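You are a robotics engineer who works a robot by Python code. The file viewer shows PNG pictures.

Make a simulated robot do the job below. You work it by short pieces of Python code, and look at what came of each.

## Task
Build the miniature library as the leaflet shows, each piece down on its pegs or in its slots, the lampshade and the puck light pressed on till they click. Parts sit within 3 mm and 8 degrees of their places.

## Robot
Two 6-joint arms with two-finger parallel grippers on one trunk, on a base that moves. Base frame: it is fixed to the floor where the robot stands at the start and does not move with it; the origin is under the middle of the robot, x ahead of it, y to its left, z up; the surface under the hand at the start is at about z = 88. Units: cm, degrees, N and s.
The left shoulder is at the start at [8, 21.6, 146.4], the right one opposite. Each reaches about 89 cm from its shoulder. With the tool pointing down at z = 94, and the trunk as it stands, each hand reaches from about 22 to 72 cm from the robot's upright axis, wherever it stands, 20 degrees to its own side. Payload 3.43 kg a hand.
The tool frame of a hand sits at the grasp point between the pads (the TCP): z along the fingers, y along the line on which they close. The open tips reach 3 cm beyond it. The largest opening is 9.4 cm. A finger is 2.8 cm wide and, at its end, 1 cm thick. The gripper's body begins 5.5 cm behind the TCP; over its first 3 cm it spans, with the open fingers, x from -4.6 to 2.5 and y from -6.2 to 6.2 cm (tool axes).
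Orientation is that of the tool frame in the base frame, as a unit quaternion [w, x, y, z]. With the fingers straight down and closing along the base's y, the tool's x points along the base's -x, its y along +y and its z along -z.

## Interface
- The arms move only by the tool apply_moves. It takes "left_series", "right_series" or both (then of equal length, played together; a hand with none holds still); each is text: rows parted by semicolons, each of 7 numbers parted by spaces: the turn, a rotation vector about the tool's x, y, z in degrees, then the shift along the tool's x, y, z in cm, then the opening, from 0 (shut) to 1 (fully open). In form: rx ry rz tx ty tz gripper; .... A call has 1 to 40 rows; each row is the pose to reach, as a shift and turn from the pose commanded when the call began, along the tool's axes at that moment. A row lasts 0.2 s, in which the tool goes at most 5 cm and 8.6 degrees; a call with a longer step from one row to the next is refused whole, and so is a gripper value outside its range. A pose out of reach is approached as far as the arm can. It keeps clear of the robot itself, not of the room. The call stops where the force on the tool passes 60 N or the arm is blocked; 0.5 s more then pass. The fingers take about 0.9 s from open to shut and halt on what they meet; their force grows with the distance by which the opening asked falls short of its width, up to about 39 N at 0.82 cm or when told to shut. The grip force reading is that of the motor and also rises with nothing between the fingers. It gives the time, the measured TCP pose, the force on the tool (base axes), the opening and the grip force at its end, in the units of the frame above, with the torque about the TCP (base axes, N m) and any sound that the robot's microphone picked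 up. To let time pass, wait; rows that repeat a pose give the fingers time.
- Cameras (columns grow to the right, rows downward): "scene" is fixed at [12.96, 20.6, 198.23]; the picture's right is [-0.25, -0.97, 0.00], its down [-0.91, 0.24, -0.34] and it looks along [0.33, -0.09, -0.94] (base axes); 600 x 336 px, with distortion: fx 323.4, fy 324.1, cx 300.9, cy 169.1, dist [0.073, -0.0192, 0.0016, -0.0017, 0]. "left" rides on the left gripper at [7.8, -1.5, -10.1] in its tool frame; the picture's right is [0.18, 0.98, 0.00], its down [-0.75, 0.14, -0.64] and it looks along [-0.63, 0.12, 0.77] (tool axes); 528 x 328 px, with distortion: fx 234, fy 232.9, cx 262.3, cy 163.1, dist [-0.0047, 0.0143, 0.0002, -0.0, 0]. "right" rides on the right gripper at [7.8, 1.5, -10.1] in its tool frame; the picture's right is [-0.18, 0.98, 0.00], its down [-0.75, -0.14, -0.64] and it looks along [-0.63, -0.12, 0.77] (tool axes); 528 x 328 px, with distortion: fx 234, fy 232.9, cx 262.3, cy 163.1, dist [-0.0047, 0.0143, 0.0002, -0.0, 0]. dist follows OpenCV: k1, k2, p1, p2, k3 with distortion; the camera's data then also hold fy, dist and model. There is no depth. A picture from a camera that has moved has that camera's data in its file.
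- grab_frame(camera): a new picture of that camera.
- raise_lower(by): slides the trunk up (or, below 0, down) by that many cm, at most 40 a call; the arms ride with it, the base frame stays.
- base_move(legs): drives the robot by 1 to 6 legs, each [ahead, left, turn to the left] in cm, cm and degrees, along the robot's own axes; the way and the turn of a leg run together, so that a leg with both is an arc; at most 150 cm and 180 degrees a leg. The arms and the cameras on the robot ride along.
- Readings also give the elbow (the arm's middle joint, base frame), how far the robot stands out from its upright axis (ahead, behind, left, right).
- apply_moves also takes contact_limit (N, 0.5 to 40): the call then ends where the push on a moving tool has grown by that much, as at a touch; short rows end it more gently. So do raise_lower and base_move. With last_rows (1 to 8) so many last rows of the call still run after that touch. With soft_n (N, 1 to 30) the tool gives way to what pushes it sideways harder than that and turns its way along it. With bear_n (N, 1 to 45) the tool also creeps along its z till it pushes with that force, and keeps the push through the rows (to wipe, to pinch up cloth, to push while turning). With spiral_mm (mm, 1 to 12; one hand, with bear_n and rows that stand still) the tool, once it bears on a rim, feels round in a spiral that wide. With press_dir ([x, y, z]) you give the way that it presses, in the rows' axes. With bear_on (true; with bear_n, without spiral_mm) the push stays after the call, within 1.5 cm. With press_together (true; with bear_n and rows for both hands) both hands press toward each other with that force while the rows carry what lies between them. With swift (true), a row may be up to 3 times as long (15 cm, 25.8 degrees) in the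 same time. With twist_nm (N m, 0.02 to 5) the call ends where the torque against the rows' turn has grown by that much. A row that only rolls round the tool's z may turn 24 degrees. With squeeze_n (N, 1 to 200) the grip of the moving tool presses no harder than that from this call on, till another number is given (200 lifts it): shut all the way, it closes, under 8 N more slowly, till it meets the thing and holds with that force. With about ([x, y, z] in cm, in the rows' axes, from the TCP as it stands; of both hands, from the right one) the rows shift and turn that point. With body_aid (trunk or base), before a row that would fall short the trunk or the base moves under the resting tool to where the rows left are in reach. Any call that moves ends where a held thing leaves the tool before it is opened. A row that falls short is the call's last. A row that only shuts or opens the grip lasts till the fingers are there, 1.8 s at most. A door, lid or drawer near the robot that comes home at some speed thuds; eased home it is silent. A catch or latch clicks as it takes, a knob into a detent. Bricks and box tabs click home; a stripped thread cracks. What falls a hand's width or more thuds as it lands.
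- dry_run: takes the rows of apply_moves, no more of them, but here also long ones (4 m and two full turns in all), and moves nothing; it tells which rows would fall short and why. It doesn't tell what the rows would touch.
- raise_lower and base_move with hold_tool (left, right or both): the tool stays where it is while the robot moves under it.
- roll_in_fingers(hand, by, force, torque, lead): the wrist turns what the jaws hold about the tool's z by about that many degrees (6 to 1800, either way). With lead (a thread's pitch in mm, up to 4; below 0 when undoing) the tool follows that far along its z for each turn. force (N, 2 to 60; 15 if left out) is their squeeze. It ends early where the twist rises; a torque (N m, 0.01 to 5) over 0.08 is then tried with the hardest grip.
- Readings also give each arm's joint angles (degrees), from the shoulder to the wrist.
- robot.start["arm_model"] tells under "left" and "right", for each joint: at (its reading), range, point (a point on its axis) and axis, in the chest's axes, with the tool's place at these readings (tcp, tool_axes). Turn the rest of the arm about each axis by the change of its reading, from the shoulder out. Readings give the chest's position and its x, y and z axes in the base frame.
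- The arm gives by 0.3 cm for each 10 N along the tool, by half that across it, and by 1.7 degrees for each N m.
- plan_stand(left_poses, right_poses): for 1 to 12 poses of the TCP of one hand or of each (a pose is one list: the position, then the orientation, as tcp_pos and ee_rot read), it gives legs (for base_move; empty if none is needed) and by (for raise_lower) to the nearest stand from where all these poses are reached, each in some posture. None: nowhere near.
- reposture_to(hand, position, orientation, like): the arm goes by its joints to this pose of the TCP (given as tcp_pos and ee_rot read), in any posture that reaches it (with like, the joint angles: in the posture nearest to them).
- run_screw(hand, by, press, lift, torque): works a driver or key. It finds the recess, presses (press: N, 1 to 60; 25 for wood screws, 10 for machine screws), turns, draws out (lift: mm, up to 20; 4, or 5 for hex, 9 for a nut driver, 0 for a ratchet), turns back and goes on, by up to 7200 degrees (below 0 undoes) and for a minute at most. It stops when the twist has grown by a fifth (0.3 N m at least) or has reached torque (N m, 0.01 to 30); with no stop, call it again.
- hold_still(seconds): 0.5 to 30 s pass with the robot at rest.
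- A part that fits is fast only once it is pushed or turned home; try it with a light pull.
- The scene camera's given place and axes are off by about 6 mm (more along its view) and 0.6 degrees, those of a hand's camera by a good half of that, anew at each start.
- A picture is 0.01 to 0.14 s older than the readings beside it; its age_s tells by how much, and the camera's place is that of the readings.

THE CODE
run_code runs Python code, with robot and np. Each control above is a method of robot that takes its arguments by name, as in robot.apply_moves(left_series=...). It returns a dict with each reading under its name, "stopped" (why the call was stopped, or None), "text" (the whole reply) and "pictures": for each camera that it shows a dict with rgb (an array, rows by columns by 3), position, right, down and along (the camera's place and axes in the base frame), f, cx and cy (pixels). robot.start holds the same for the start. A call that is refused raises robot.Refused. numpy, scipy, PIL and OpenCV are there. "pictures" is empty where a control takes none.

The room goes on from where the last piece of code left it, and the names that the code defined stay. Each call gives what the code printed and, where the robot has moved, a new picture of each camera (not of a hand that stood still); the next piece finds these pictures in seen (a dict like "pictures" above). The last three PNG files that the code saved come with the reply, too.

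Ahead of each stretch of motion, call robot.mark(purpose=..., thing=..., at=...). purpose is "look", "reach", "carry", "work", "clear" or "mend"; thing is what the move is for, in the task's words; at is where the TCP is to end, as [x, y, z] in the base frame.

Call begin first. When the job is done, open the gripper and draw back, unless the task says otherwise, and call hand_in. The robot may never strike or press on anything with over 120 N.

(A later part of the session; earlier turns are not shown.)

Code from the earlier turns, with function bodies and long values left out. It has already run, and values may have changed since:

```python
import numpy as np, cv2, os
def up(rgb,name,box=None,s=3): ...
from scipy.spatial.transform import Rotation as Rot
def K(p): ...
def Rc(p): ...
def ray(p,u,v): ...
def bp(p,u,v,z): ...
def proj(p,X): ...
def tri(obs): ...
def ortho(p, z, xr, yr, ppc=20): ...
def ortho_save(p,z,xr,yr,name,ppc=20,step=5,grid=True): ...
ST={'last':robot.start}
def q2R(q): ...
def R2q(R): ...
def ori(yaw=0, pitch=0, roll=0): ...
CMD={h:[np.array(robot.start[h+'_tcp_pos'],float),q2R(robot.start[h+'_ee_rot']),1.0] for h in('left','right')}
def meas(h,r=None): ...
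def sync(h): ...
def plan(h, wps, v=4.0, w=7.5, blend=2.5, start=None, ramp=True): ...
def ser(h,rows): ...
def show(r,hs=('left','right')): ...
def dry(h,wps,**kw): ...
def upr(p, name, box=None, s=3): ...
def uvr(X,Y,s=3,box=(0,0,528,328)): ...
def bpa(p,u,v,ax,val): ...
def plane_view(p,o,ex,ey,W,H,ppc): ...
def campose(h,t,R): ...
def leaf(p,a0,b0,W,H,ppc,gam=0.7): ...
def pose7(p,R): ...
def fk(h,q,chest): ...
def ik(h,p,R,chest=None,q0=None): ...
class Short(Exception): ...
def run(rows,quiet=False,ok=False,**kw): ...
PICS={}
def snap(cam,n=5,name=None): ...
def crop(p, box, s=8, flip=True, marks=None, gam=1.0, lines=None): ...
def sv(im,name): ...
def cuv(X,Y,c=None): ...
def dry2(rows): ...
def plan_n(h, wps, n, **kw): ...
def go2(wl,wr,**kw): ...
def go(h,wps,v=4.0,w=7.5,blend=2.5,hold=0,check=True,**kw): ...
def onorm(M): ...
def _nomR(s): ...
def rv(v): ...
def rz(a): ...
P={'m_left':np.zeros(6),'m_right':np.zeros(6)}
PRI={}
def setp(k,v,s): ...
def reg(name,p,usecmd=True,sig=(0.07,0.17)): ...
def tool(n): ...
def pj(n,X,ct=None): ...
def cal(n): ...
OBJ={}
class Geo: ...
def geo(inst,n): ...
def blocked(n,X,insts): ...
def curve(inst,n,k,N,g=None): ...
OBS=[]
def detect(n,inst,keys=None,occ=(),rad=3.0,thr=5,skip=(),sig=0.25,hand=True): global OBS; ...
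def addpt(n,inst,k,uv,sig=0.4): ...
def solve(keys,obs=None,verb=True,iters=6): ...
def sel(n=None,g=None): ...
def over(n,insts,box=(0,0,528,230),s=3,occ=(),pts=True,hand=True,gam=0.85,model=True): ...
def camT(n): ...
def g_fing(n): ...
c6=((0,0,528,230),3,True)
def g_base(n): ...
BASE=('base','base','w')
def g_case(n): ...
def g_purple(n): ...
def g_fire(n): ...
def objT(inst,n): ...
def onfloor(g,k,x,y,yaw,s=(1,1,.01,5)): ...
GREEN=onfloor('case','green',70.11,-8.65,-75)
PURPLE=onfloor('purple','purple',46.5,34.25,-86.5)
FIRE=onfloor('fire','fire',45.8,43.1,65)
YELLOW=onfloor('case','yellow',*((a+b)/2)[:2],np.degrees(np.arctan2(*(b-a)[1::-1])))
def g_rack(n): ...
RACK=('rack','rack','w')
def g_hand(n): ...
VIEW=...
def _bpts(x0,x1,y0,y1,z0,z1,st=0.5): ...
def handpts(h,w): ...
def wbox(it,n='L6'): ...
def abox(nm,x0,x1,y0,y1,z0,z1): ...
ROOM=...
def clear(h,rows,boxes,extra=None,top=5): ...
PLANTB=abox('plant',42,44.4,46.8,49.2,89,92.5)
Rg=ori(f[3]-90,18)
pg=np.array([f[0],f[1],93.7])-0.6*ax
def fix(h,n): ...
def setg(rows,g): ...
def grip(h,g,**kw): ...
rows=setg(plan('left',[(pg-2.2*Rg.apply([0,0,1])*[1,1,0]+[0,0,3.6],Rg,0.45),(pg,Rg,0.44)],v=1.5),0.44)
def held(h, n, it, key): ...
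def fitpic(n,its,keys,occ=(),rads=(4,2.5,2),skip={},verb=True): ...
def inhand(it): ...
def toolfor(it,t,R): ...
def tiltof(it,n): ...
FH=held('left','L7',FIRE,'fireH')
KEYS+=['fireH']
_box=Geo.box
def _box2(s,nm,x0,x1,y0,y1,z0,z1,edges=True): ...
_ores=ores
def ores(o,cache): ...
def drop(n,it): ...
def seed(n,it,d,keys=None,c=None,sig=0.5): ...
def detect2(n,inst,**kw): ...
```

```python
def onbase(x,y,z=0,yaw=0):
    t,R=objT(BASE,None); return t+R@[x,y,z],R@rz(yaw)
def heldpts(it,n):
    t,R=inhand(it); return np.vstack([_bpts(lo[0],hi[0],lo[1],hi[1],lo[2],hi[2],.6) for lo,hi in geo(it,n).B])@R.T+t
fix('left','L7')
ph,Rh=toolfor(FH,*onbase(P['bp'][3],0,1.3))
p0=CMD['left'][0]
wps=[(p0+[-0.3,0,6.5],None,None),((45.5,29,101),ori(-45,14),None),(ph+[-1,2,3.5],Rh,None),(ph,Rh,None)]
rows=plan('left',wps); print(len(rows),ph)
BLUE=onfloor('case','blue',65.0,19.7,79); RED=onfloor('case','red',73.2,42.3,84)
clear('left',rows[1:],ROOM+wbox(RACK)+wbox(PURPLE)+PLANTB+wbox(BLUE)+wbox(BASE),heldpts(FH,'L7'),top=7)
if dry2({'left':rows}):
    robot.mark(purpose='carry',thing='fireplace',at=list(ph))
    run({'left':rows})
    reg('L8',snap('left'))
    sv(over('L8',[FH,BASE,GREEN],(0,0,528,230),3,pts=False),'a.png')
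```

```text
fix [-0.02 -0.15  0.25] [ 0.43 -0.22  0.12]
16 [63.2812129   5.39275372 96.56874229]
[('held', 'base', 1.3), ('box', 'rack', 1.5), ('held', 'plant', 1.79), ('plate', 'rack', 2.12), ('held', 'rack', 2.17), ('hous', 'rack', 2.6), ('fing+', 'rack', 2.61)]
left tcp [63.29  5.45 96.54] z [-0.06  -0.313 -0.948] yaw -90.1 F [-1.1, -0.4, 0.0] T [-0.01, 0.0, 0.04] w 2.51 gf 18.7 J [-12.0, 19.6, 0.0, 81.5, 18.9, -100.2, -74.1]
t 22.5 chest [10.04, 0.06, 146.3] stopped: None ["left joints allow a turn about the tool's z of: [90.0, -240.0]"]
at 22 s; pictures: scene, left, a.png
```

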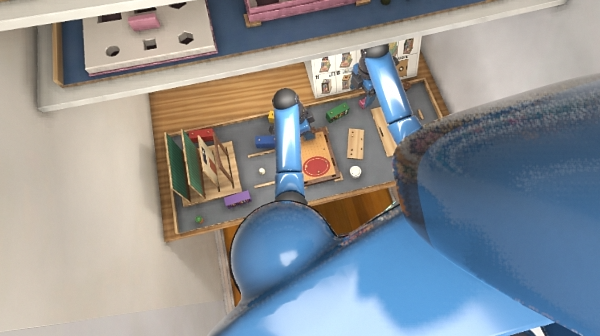

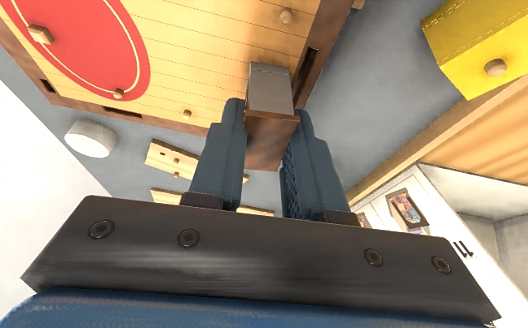

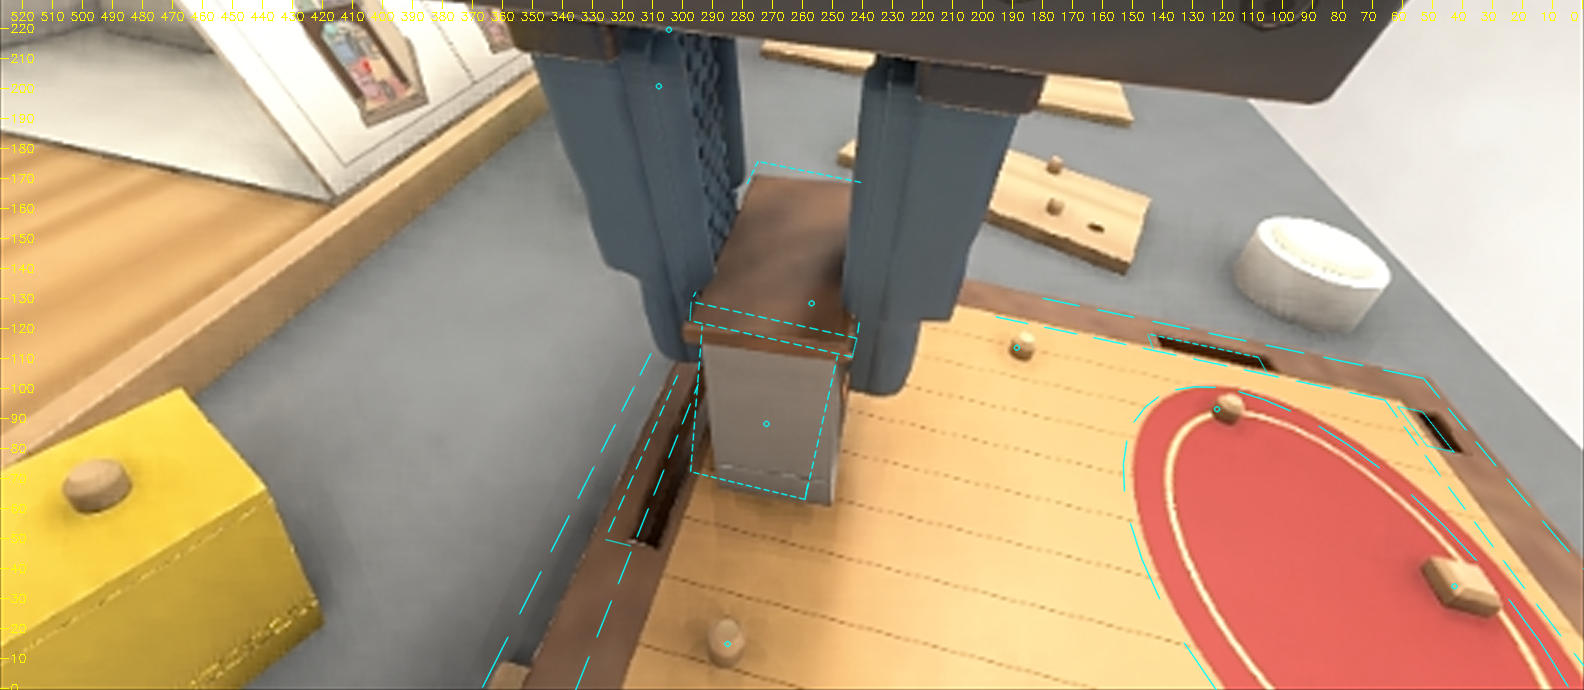

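```python
P['bd'][[1,4,20,21,22]]=[8.55,9.95,8.6,9.2,3.1]; PRI['bd'][0][[1,4,20,21]]=[8.55,9.95,8.6,9.2]
for k,v in dict(lb=(727,641),rf=(1022,346),table=(1230,409)).items(): addpt('L8',BASE,k,cuv(*v,c6),0.6)
solve(['p_L8'],sel(['L8']))
fitpic('L8',[BASE],['p_L8'],occ=[FH],rads=(4,3))
sv(over('L8',[BASE],(0,0,380,160),4,occ=[FH]),'a.png')
sv(crop(PICS['L8'],(220,45,330,185),7,gam=0.7),'b.png')
```

```text
rms 1.79 med 0.27 n 6
  p_L8 [0.01, 0.02, -0.03, 0.0, 0.0, 0.09] +- [0.03, 0.04, 0.06, 0.16, 0.16, 0.15]
rms 0.82 med 0.39 n 552
  p_L8 [0.21, 0.04, -0.15, -0.36, 0.09, 0.01] +- [0.02, 0.02, 0.02, 0.11, 0.09, 0.06]
at 22 s; pictures: a.png, b.png
```

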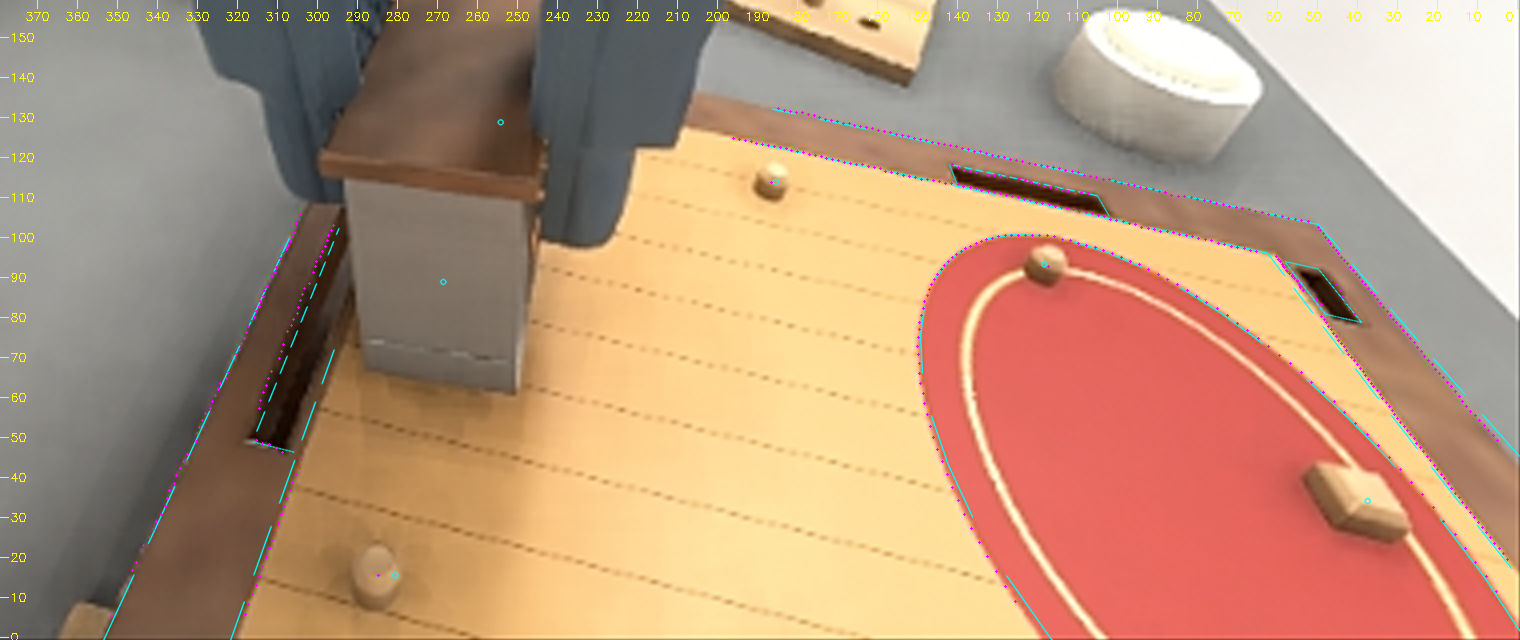

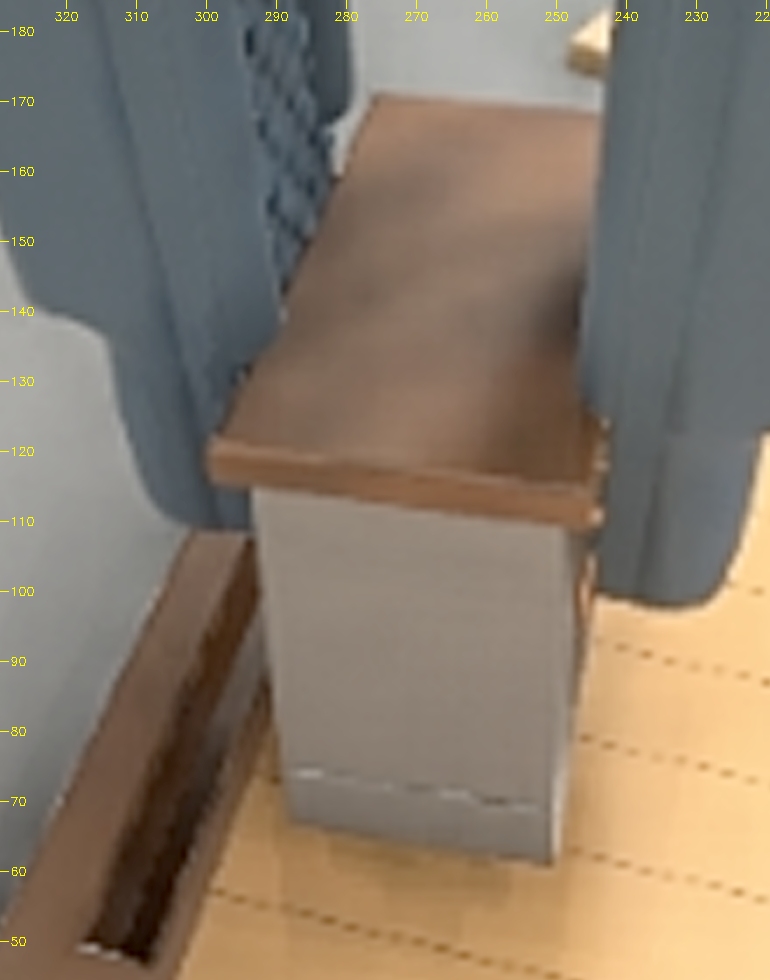

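```python
setp('fireH2',P['fireH'].copy(),[.5,.5,.5,5,8,8]); FH2=('fire','fireH2',FH[2])
seed('L8',FH2,dict(m111=(207,438),m011=(598,486),m010=(596,528),m110=(209,481),m101=(373,94),b110=(288,825),b010=(556,864)))
fitpic('L8',[FH2],['fireH2'],rads=(1.5,1.5),verb=False)
addpt('L8',BASE,'chair',cuv(1368,487,((0,0,380,160),4,True)),0.8)
VIEW['L8']=[BASE,FH2];KEYS+=['fireH2']
def glob(verb,redo=(),rad=1.8,iters=4):
    for n in redo:
        for it in VIEW[n]: detect(n,it,occ=[x for x in VIEW[n] if x is not it]+OCC.get(n,[]),rad=rad,skip=SKIP.get((n,it[0]),()))
    solve(KEYS+['p_'+n for n in VIEW],verb=verb,iters=iters)
OCC={};SKIP={('L6','base'):['sl','sr','al','ox1'],('R0','base'):['oy0']}
glob(False)
glob(['m_left','m_right','zf','base','bd','bp','fd','fireH2','p_L8','p_R0','p_L5'],redo=['L8','R0','L5','L6'],rad=2.2)
print(tiltof(FH2,'L8'),onbase(P['bp'][3],0)[0])
c={}
for o in sel(['L8','R0'],['base']):
    r=ores(o,c)
    if abs(r.mean())>0.4 or o.get('pt'): print(o['n'],o['k'],np.round(r if o.get('pt') else r.mean(),1),end='; ')
sv(over('L8',[BASE,FH2],(0,0,380,190),4),'a.png')
```

```text
rms 0.31 med 0.18 n 14
  fireH2 [-0.25, -0.56, -5.1, -0.78, -1.06, 3.77] +- [0.03, 0.05, 0.06, 0.38, 0.35, 0.31]
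rms 1.12 med 0.19 n 4077
  m_left [0.09, -0.07, 1.04, 0.44, -0.46, 0.2] +- [0.02, 0.04, 0.06, 0.07, 0.09, 0.09]
  m_right [-0.56, 0.41, -0.01, -0.08, -0.11, -0.31] +- [0.02, 0.04, 0.06, 0.06, 0.12, 0.11]
  zf [89.02] +- [0.07]
  base [55.96, 4.91, 90.41, -0.69] +- [0.05, 0.05, 0.07, 0.12]
  bd [9.0, 8.37, 5.96, 10.64, 9.86, 7.32, 6.05, 6.64, -7.47, -4.31, 2.2, 5.4, -5.93, -2.83, 3.5, 6.6, -9.84, -9.22, 4.48, 5.81, 8.57, 9.24, 3.08, -4.64, 3.83, 4.99] +- [0.01, 0.05, 0.02, 0.02, 0.06, 0.02, 0.3, 0.02, 0.02, 0.02, 0.3, 0.3, 0.02, 0.03, 0.3, 0.3, 0.01, 0.01, 0.02, 0.02, 0.3, 0.05, 0.03, 0.02, 0.02, 0.02]
  bp [1.29, 6.94, 4.47, 7.14, -3.81, 3.64, -6.96, 0.48, 0.33, -3.75, -3.78] +- [0.05, 0.06, 0.03, 0.11, 0.06, 0.06, 0.04, 0.08, 0.1, 0.04, 0.04]
  fd [1.09, 2.18, 3.9, 1.29, 2.33, 4.29, -0.01] +- [0.01, 0.04, 0.04, 0.01, 0.01, 0.04, 0.01]
  fireH2 [-0.24, -0.54, -5.06, -0.75, -1.05, 3.45] +- [0.01, 0.06, 0.07, 0.18, 0.18, 0.16]
  p_R0 [-0.03, -0.01, -0.06, -0.21, -0.02, 0.09] +- [0.05, 0.06, 0.05, 0.14, 0.14, 0.13]
  p_L5 [-0.04, 0.11, 0.08, -0.04, 0.25, -0.08] +- [0.04, 0.05, 0.04, 0.08, 0.12, 0.09]
  p_L8 [0.07, -0.02, -0.12, -0.1, 0.09, 0.17] +- [0.06, 0.05, 0.05, 0.13, 0.11, 0.13]
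(array([62.7 ,  4.8 , 91.38]), 'yaw -0.8', 'lean(x,y)', array([7.7, 1.4])) [63.09093286  4.82516324 90.40877867]
R0 cat [2.8 0. ]; R0 chair [0. 0.]; R0 table [-0.  -0.2]; R0 rf [-0.2  0.3]; R0 rb [-0.   0.6]; R0 fire [-0.1  0. ]; R0 oy0 -1.2; L8 lb [-0.3  0.2]; L8 rf [-0.5  0.2]; L8 table [ 0.3 -0.1]; L8 chair [ 20.4 -63.8]; L8 oy0 1.1; L8 fy0 -0.4; R0 sr1x1 0.5;
at 22 s; pictures: a.png
```

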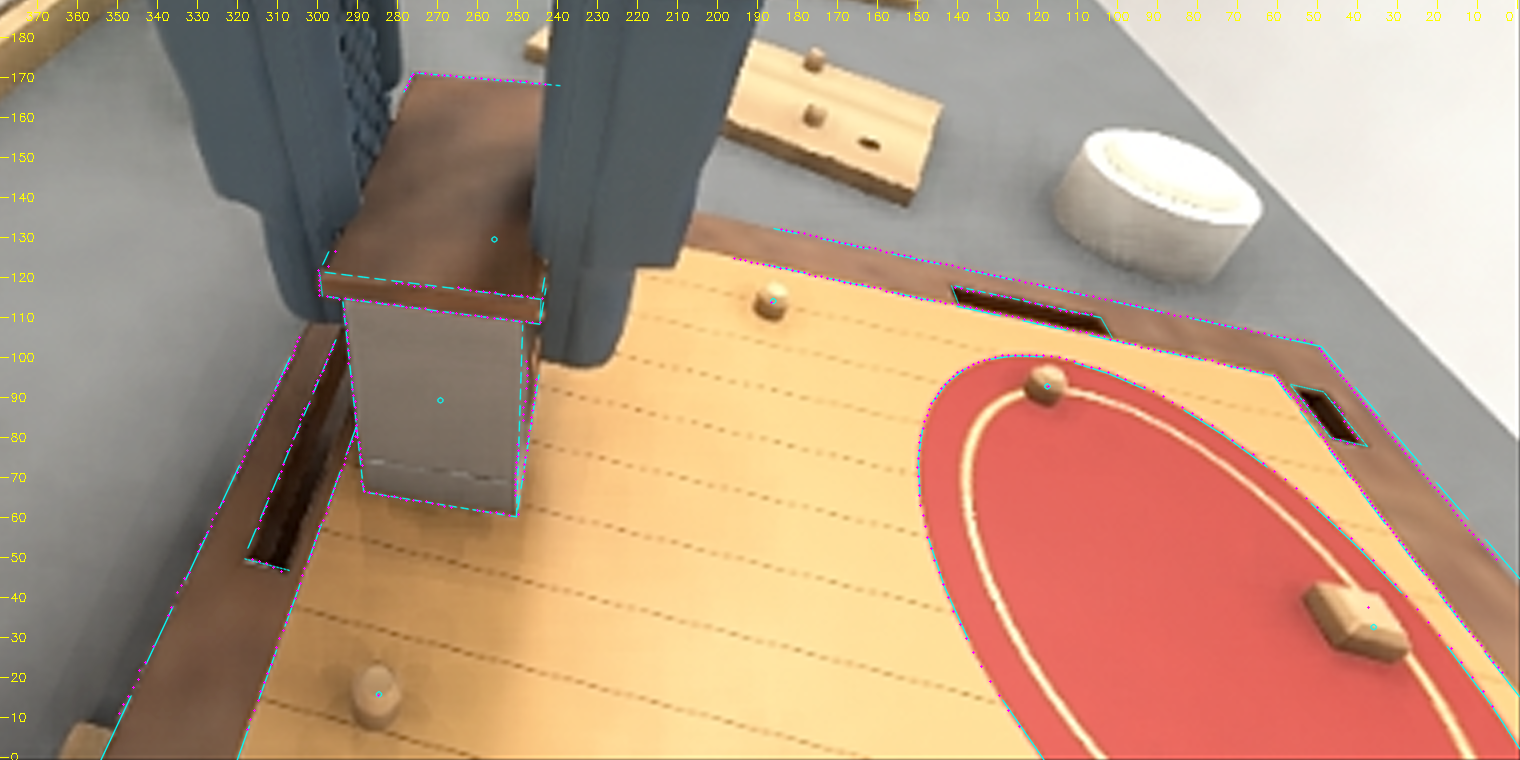

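```python
OBS[:]=[o for o in OBS if not(o['n']=='L8' and o['k']=='chair')]
setp('bp2',[-0.2,0,0.3],[.3,.05,.1]); KEYS.append('bp2')
_gb=g_base
def g_base2(n):
    g=_gb(n); yk,yf,hr=P['bp2']; g.Pt['cat']=(g.Pt['cat'][0],yk,g.Pt['cat'][2]); g.Pt['fire']=(g.Pt['fire'][0],yf,g.Pt['fire'][2])
    for k in('lf','lb','rf','rb','table'): g.Pt[k]=(*g.Pt[k][:2],hr)
    return g
OBJ['base']=g_base2
def tiles(items,r=12,s=14,gam=0.9):
    ims=[];ST['tiles']=[]
    for n,it,k in items:
        t,R=objT(it,n); uv=pj(n,R@np.array(geo(it,n).Pt[k] if isinstance(k,str) else k)+t)[0]; u,v=np.round(uv).astype(int); box=(u-r,v-r,u+r,v+r)
        ims.append(crop(PICS[n],box,s,True,[uv],gam)); ST['tiles'].append((n,it,k,(box,s,True)))
    return np.hstack(ims)
sv(tiles([('R0',BASE,'fire'),('L6',BASE,'fire'),('R0',BASE,'cat'),('L8',BASE,'cat'),('L5',BASE,'cat'),('L5',BASE,'chair')],r=14,s=11),'a.png')
```

```text
at 22 s; pictures: a.png
```

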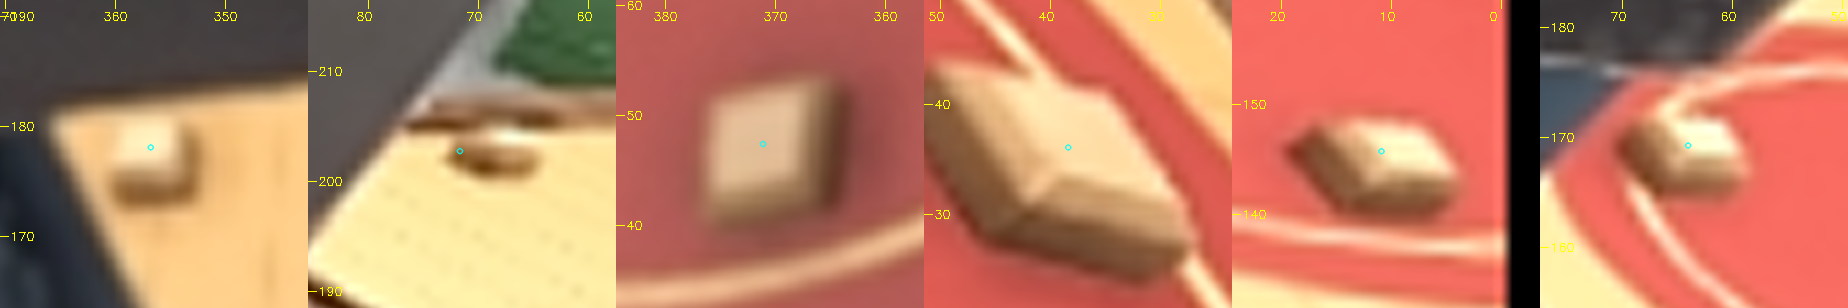

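```python
def tilepick(picks,sig=0.5):
    for (X,Y) in picks:
        W=(ST['tiles'][0][3][0][2]-ST['tiles'][0][3][0][0])*ST['tiles'][0][3][1]; i=int(X//W); n,it,k,c=ST['tiles'][i]; addpt(n,it,k,cuv(X-i*W,Y,c),sig)
tilepick([(148,143),(505,139),(757,147),(1082,137),(1400,143),(1705,133)])
PRI['bp'][1][7]=0.3
glob(['m_left','zf','base','bp','bp2','fireH2','p_L8'],iters=6)
c={}
for o in sel(None,['base']):
    if o.get('pt'): print(o['n'],o['k'],np.round(ores(o,c),1),end='; ')
print(tiltof(FH2,'L8'),onbase(P['bp'][3],0)[0])
```

```text
rms 0.40 med 0.19 n 4083
  m_left [0.08, -0.07, 1.05, 0.42, -0.45, 0.19] +- [0.02, 0.04, 0.06, 0.07, 0.09, 0.09]
  zf [89.0] +- [0.07]
  base [55.96, 4.91, 90.4, -0.73] +- [0.05, 0.05, 0.07, 0.12]
  bp [1.3, 6.93, 4.47, 7.1, -3.85, 3.58, -6.99, 0.6, 0.33, -3.74, -3.79] +- [0.05, 0.05, 0.03, 0.09, 0.04, 0.03, 0.03, 0.03, 0.1, 0.04, 0.04]
  fireH2 [-0.25, -0.55, -5.07, -0.78, -1.03, 3.49] +- [0.01, 0.06, 0.07, 0.18, 0.18, 0.17]
  bp2 [-0.21, -0.01, 0.28] +- [0.02, 0.04, 0.04]
  p_L8 [0.07, -0.02, -0.12, -0.09, 0.06, 0.18] +- [0.06, 0.05, 0.05, 0.13, 0.11, 0.13]
R0 chair [0.  0.2]; R0 table [-0.1 -0.3]; R0 rf [-0.2  0.3]; R0 rb [-0.   0.4]; L8 lb [-0.2  0.1]; L8 rf [-0.3  0. ]; L8 table [ 0.6 -0.2]; R0 fire [0.1 0.1]; L6 fire [ 3.4 -0.5]; R0 cat [-0.1  0.4]; L8 cat [-0.3  0.2]; L5 cat [ 0.3 -0.2]; L5 chair [ 0.1 -0.6]; (array([62.7 ,  4.8 , 91.38]), 'yaw -0.9', 'lean(x,y)', array([7.7, 1.4])) [63.06005794  4.82035593 90.39968031]
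at 22 s; pictures: none, as the robot has not moved
```

```python
sv(over('L6',[BASE,GREEN],(0,135,110,230),12),'a.png')
print(P['p_L6'])
```

```text
[ 0.01339593  0.02372089 -0.06147246 -0.3494469   0.16937463 -0.13428487]
at 22 s; pictures: a.png
```

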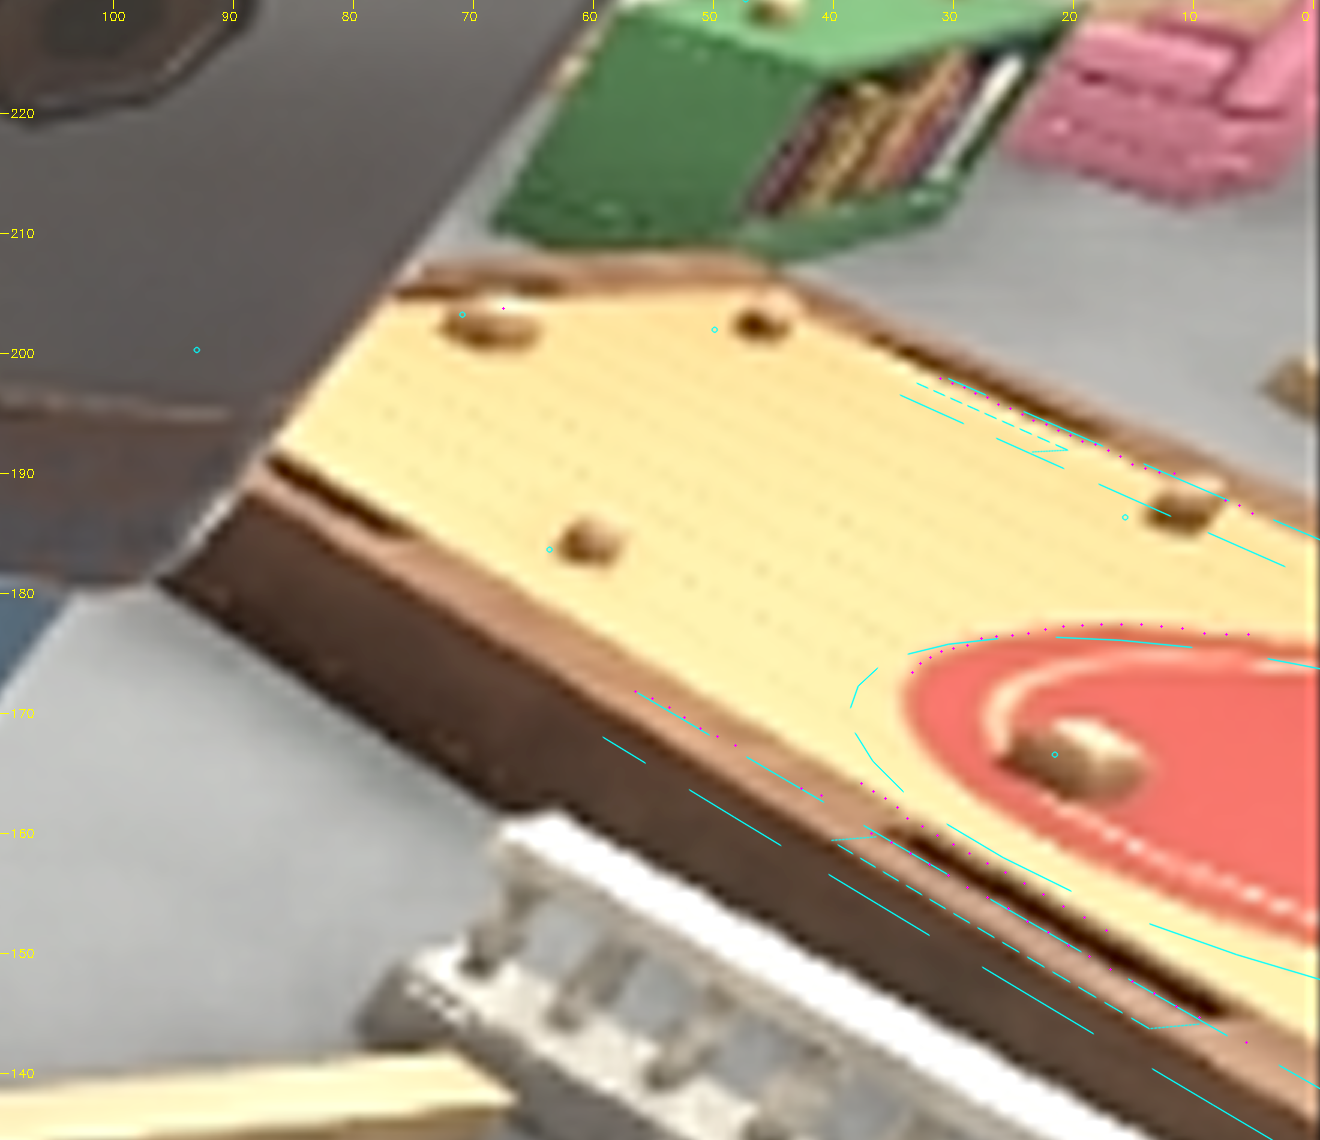

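```python
drop('L6',BASE)
for k,v in dict(fire=(505,308),rb=(765,318),lf=(591,540),rf=(1187,505),chair=(1092,740)).items(): addpt('L6',BASE,k,cuv(*v),0.5)
glob(False,iters=6)
glob(['m_left','m_right','zf','base','bp','bp2','fireH2','p_L8','p_L6','p_L5','p_L7','p_R0','rack','purple','pd','cd'],redo=['L6','L5','L8'],rad=1.3,iters=6)
c={}
for o in sel(None,['base']):
    if o.get('pt'): print(o['n'],o['k'],np.round(ores(o,c),1),end='; ')
print(tiltof(FH2,'L8'),onbase(P['bp'][3],0)[0])
```

```text
rms 0.37 med 0.18 n 4152
  m_left [0.04, -0.06, 1.05, 0.37, -0.44, 0.02] +- [0.02, 0.04, 0.06, 0.07, 0.09, 0.09]
  m_right [-0.54, 0.43, -0.02, -0.06, -0.05, -0.22] +- [0.02, 0.04, 0.06, 0.06, 0.11, 0.11]
  zf [88.79] +- [0.07]
  base [55.97, 4.92, 90.56, -0.81] +- [0.05, 0.05, 0.07, 0.11]
  bp [1.23, 6.84, 4.48, 7.03, -3.81, 3.58, -6.99, 0.58, 0.33, -3.76, -3.78] +- [0.04, 0.05, 0.03, 0.07, 0.04, 0.03, 0.03, 0.02, 0.1, 0.04, 0.04]
  cd [4.17, 1.49, 3.98, 2.81] +- [0.02, 0.01, 0.02, 0.02]
  pd [4.19, 1.49, 3.96] +- [0.01, 0.01, 0.02]
  purple [46.5, 34.27, 88.8, -86.5] +- [0.06, 0.04, 0.01, 0.12]
  rack [59.12, 42.49, 90.22, -0.52] +- [0.09, 0.05, 0.07, 0.12]
  fireH2 [-0.24, -0.67, -5.2, -0.83, -1.12, 3.62] +- [0.01, 0.06, 0.07, 0.17, 0.17, 0.16]
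  bp2 [-0.22, -0.01, 0.28] +- [0.02, 0.04, 0.03]
  p_R0 [-0.03, 0.01, -0.0, -0.05, -0.05, 0.03] +- [0.05, 0.06, 0.05, 0.13, 0.14, 0.13]
  p_L5 [-0.03, 0.01, 0.09, -0.15, 0.17, -0.07] +- [0.04, 0.05, 0.04, 0.08, 0.12, 0.09]
  p_L6 [0.04, 0.04, -0.08, -0.13, 0.21, 0.06] +- [0.04, 0.04, 0.04, 0.08, 0.1, 0.09]
  p_L7 [-0.0, -0.03, 0.03, 0.21, 0.0, 0.12] +- [0.04, 0.04, 0.04, 0.08, 0.11, 0.09]
  p_L8 [0.01, -0.03, -0.05, -0.2, 0.11, 0.05] +- [0.05, 0.05, 0.05, 0.12, 0.1, 0.13]
R0 chair [0.1 0.8]; R0 table [-0.1 -0.2]; R0 rf [-0.4  0.1]; R0 rb [-0.1  0.3]; L8 lb [-0.2  0.1]; L8 rf [-0.6  0.3]; L8 table [ 0.5 -0.2]; R0 fire [ 0.1 -0.1]; R0 cat [-0.2  0.4]; L8 cat [-0.1 -0.1]; L5 cat [ 0.  -0.5]; L5 chair [ 0.3 -0.4]; L6 fire [0.  0.4]; L6 rb [ 0.1 -0. ]; L6 lf [-0.1  0.1]; L6 rf [ 0.3 -0.1]; L6 chair [-0.4 -0.1]; (array([62.63,  4.65, 91.32]), 'yaw -1.1', 'lean(x,y)', array([7.9, 1.5])) [62.99251389  4.82568654 90.55984999]
at 22 s; pictures: none, as the robot has not moved
```

```python
def setdown(h,it,t,R,above=1.0,over_=0.25,lim=4,step=0.3,**kw):
    p,Rt=toolfor(it,t,R); up_=np.array([0,0,1.])
    rows=plan(h,[(p+above*up_,Rt,None)],v=1.2,w=4)
    rows+=[(p+z*up_,Rt,CMD[h][2]) for z in np.linspace(above,-over_,int(np.ceil((above+over_)/step))+1)[1:]]
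    if not dry2({h:rows}): raise Short('dry')
    r=run({h:rows+[rows[-1]]},contact_limit=lim,ok=True,**kw); print('height over seat %.2f'%(meas(h)[0][2]-p[2]),'xy',(meas(h)[0]-p)[:2].round(2)); return r
fix('left','L8')
t,R=onbase(P['bp'][3],-0.03)
robot.mark(purpose='carry',thing='fireplace',at=list(toolfor(FH2,t,R)[0]))
r=setdown('left',FH2,t,R,above=1.1)
reg('L9',snap('left'),usecmd=False)
fitpic('L9',[BASE],['p_L9'],occ=[FH2])
setp('fireH3',P['fireH2'].copy(),[.3,.3,.3,3,3,3]); FH3=('fire','fireH3',FH[2]); fitpic('L9',[FH3],['fireH3'],rads=(2,1.5)); print(tiltof(FH3,'L9'),t)
sv(over('L9',[BASE,FH3],(100,0,380,190),5),'a.png')
```

```text
fix [-0.02 -0.03 -0.08] [-0.26 -0.06  0.05]
left tcp [63.12  5.55 95.85] z [ 0.065 -0.291 -0.954] yaw -90.1 F [-0.5, -0.8, 1.3] T [0.01, 0.08, -0.01] w 2.5 gf 18.7 J [-13.2, 15.2, 0.0, 87.1, 15.6, -94.4, -75.3]
t 25.1 chest [10.05, 0.05, 146.3] stopped: stopped in row 11 (left hand): the force on the tool changed by as much as was asked; the commanded pose now lies on the row's line, as far along as the tool got ["left joints allow a turn about the tool's z of: [90.0, -240.0]", "stopped in row 11 (left hand): the force on the tool changed by as much as was asked; the commanded pose now lies on the row's line, as far along as the tool got"]
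height over seat 0.07 xy [0.22 0.18]
rms 0.38 med 0.22 n 491
  p_L9 [-0.07, -0.09, 0.04, -0.07, 0.24, 0.02] +- [0.01, 0.01, 0.02, 0.09, 0.07, 0.05]
rms 0.35 med 0.20 n 668
  fireH3 [-0.24, -0.65, -5.18, -0.52, -1.11, 3.33] +- [0.01, 0.01, 0.01, 0.13, 0.1, 0.11]
(array([63.05,  4.89, 90.65]), 'yaw -0.6', 'lean(x,y)', array([0.2, 0.1])) [62.99209152  4.79568951 90.55984999]
at 25 s; pictures: scene, left, a.png
```

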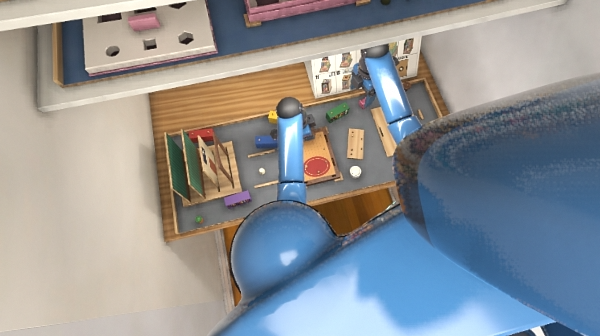

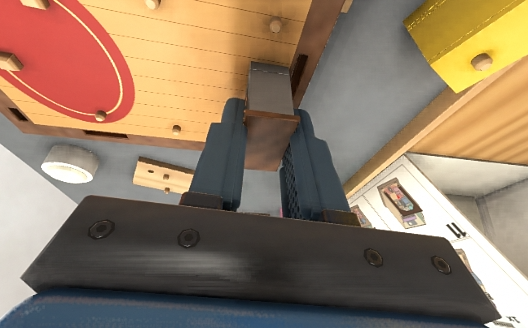

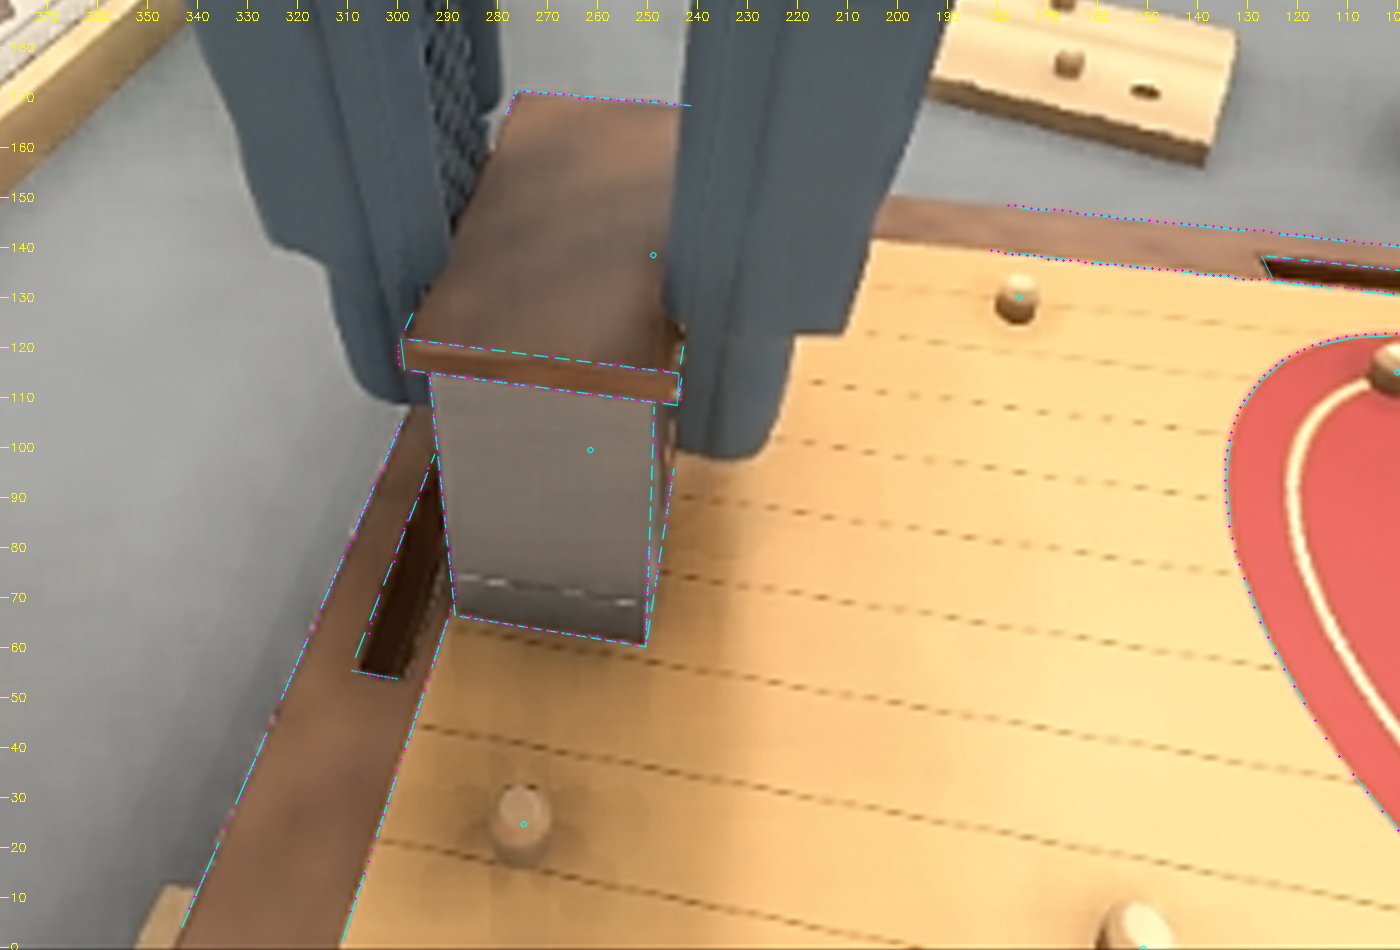

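```python
def intool(n,u,v,ax,val):
    q=cal(n);t,R=tool(n); o=R.T@(q['position']-t); d=R.T@ray(q,u,v); return o+d*(val-o[ax])/d[ax]
c=((220,45,330,185),7,True)
for nm,v in[('ridge end',(580,405)),('ridge b',(598,420)),('tip in',(600,590)),('step out',(728,432)),('upper in',(600,100))]: print(nm,intool('L8',*cuv(*v,c),0,1.38).round(2))
c=((110,70,430,230),5,True)
for nm,v in[('far ridge end',(455,268)),('far ridge2',(452,245))]: print(nm,intool('L0',*cuv(*v,c),0,-1.38).round(2))
for nm,v in[('out step',(197,395)),('out step2',(250,408)),('root out',(0,110))]: print(nm,intool('L0',*cuv(*v,c),0,1.38).round(2))
sv(crop(PICS['L6'],(300,105,400,225),9,gam=0.6),'a.png')
```

```text
ridge end [ 1.38 -1.08  0.17]
ridge b [ 1.38 -1.21  0.33]
tip in [ 1.38 -1.4   2.86]
step out [ 1.38 -2.07  0.21]
upper in [ 1.38 -1.01 -2.86]
far ridge end [-1.38  4.76  0.86]
far ridge2 [-1.38  4.69  0.46]
out step [1.38 6.16 0.13]
out step2 [1.38 5.63 0.21]
root out [ 1.38  6.19 -3.48]
at 25 s; pictures: a.png
```

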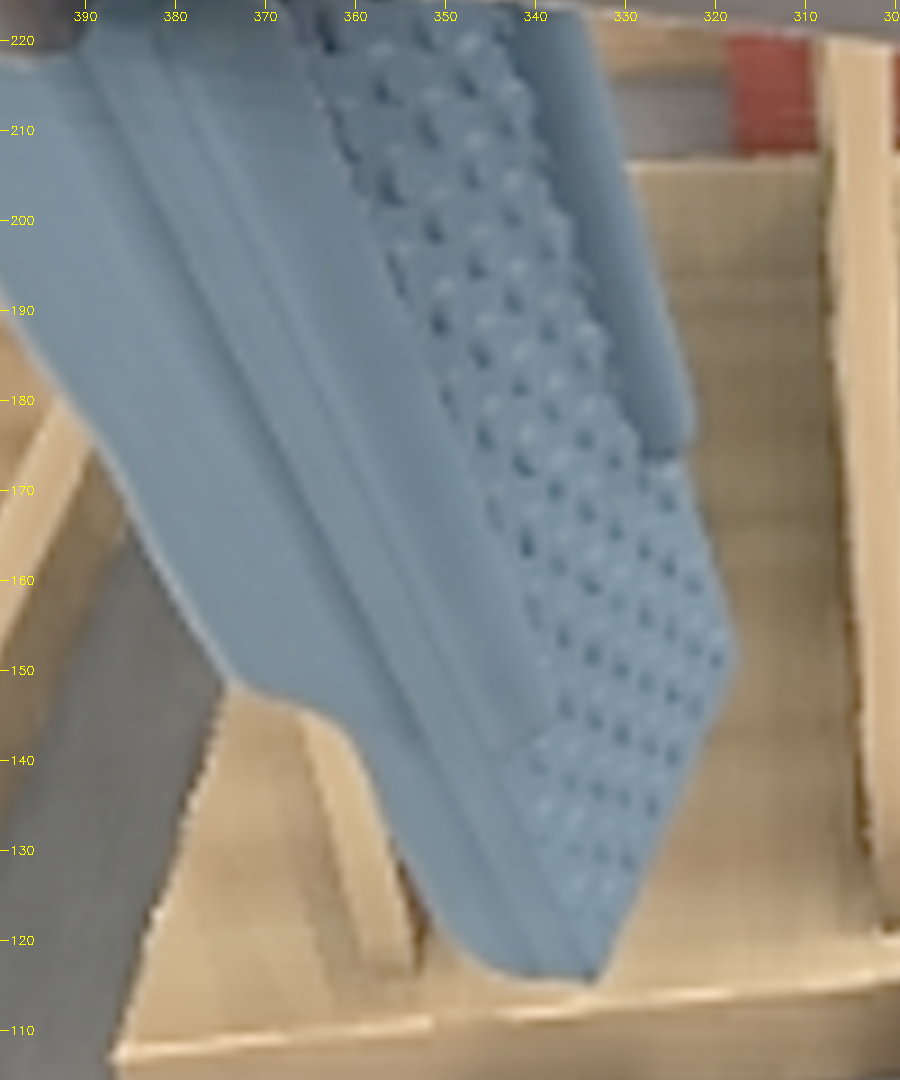

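```python
setp('fireS',[P['bp'][3],0,0,0],[.2,.2,.01,3]); FIRES=('fire','fireS',BASE)
VIEW['L9']=[BASE,FH3];KEYS+=['fireH3']
fix('left','L9'); fix('right','R6')
def casegrasp(it,off,flip=False,zt=1.15,h=None):
    t,R=objT(it,None); yaw=np.degrees(np.arctan2(R[1,0],R[0,0])); return t+R@[off,0,(h or P['cd'][2])+zt],ori(yaw+(180 if flip else 0))
pg,Rg=casegrasp(GREEN,1.0,True)
p0,R0_,_=CMD['left']
ll=[(p0,R0_,0.47)]*4+plan('left',[(p0+[0.3,1.2,5],None,0.47),((68,21,102),ori(0),0.6),((72.4,35.5,100),ori(84),0.6)],w=8.2,start=[p0,R0_,0.47])
rr=setg(plan('right',[(pg+[0.3,-1,4.5],Rg,None),(pg,Rg,None)],v=1.8),0.5)
rr=rr+[(pg,Rg,0.5)]*1+[(pg,Rg,0.0)]
print(len(ll),len(rr))
SC=ROOM+wbox(RACK)+wbox(BLUE)+wbox(YELLOW)+wbox(RED)+wbox(BASE)+wbox(FIRES)+wbox(GREEN)
clear('left',ll[4:],SC); clear('right',rr[:-1],SC+abox('rim',76.3,77.5,-47,57,88,90.8))
if dry2({'left':ll,'right':rr}):
    robot.mark(purpose='reach',thing='green and red bookcases',at=list(pg))
    run({'left':ll,'right':rr},squeeze_n=20)
    reg('L10',snap('left'));reg('R7',snap('right'))
    sv(over('L10',[RED,RACK],(0,0,528,230),3,pts=False),'a.png');sv(over('R7',[GREEN,BASE,FIRES],(0,0,528,230),3,pts=False),'b.png')
```

```text
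fix [-0.12 -0.1  -0.  ] [-0.03  0.24  0.08]
fix [ 0.08 -0.14  0.13] [-0.15  0.56  0.24]
29 11
[('tip-', 'fireS', 0.62), ('fing-', 'fireS', 0.84), ('tip+', 'fireS', 1.12), ('fing+', 'fireS', 1.3), ('hous', 'rack', 1.77)]
[('tip+', 'green', 0.85), ('tip-', 'green', 0.86), ('fing-', 'green', 0.86), ('fing+', 'green', 0.86), ('tip+', 'floor', 1.97)]
left tcp [ 72.38  35.57 100.1 ] z [ 0.003 -0.006 -1.   ] yaw 83.9 F [-0.1, 0.2, 0.0] T [0.0, 0.01, 0.0] w 5.61 gf 0.1 J [14.3, 35.9, 0.0, 63.2, 0.3, -99.0, 69.4]
right tcp [70.34 -9.51 93.96] z [ 0.003  0.    -1.   ] yaw 104.8 F [-0.4, -0.7, 0.7] T [-0.06, -0.03, 0.01] w 2.95 gf 18.5 J [-12.7, 30.6, 0.0, 61.5, 0.0, -92.0, -92.0]
t 31.2 chest [10.05, 0.07, 146.3] stopped: None ["left joints allow a turn about the tool's z of: [240.0, -100.0]", "right joints allow a turn about the tool's z of: [260.0, -80.0]"]
at 31 s; pictures: scene, right, left, a.png, b.png
```

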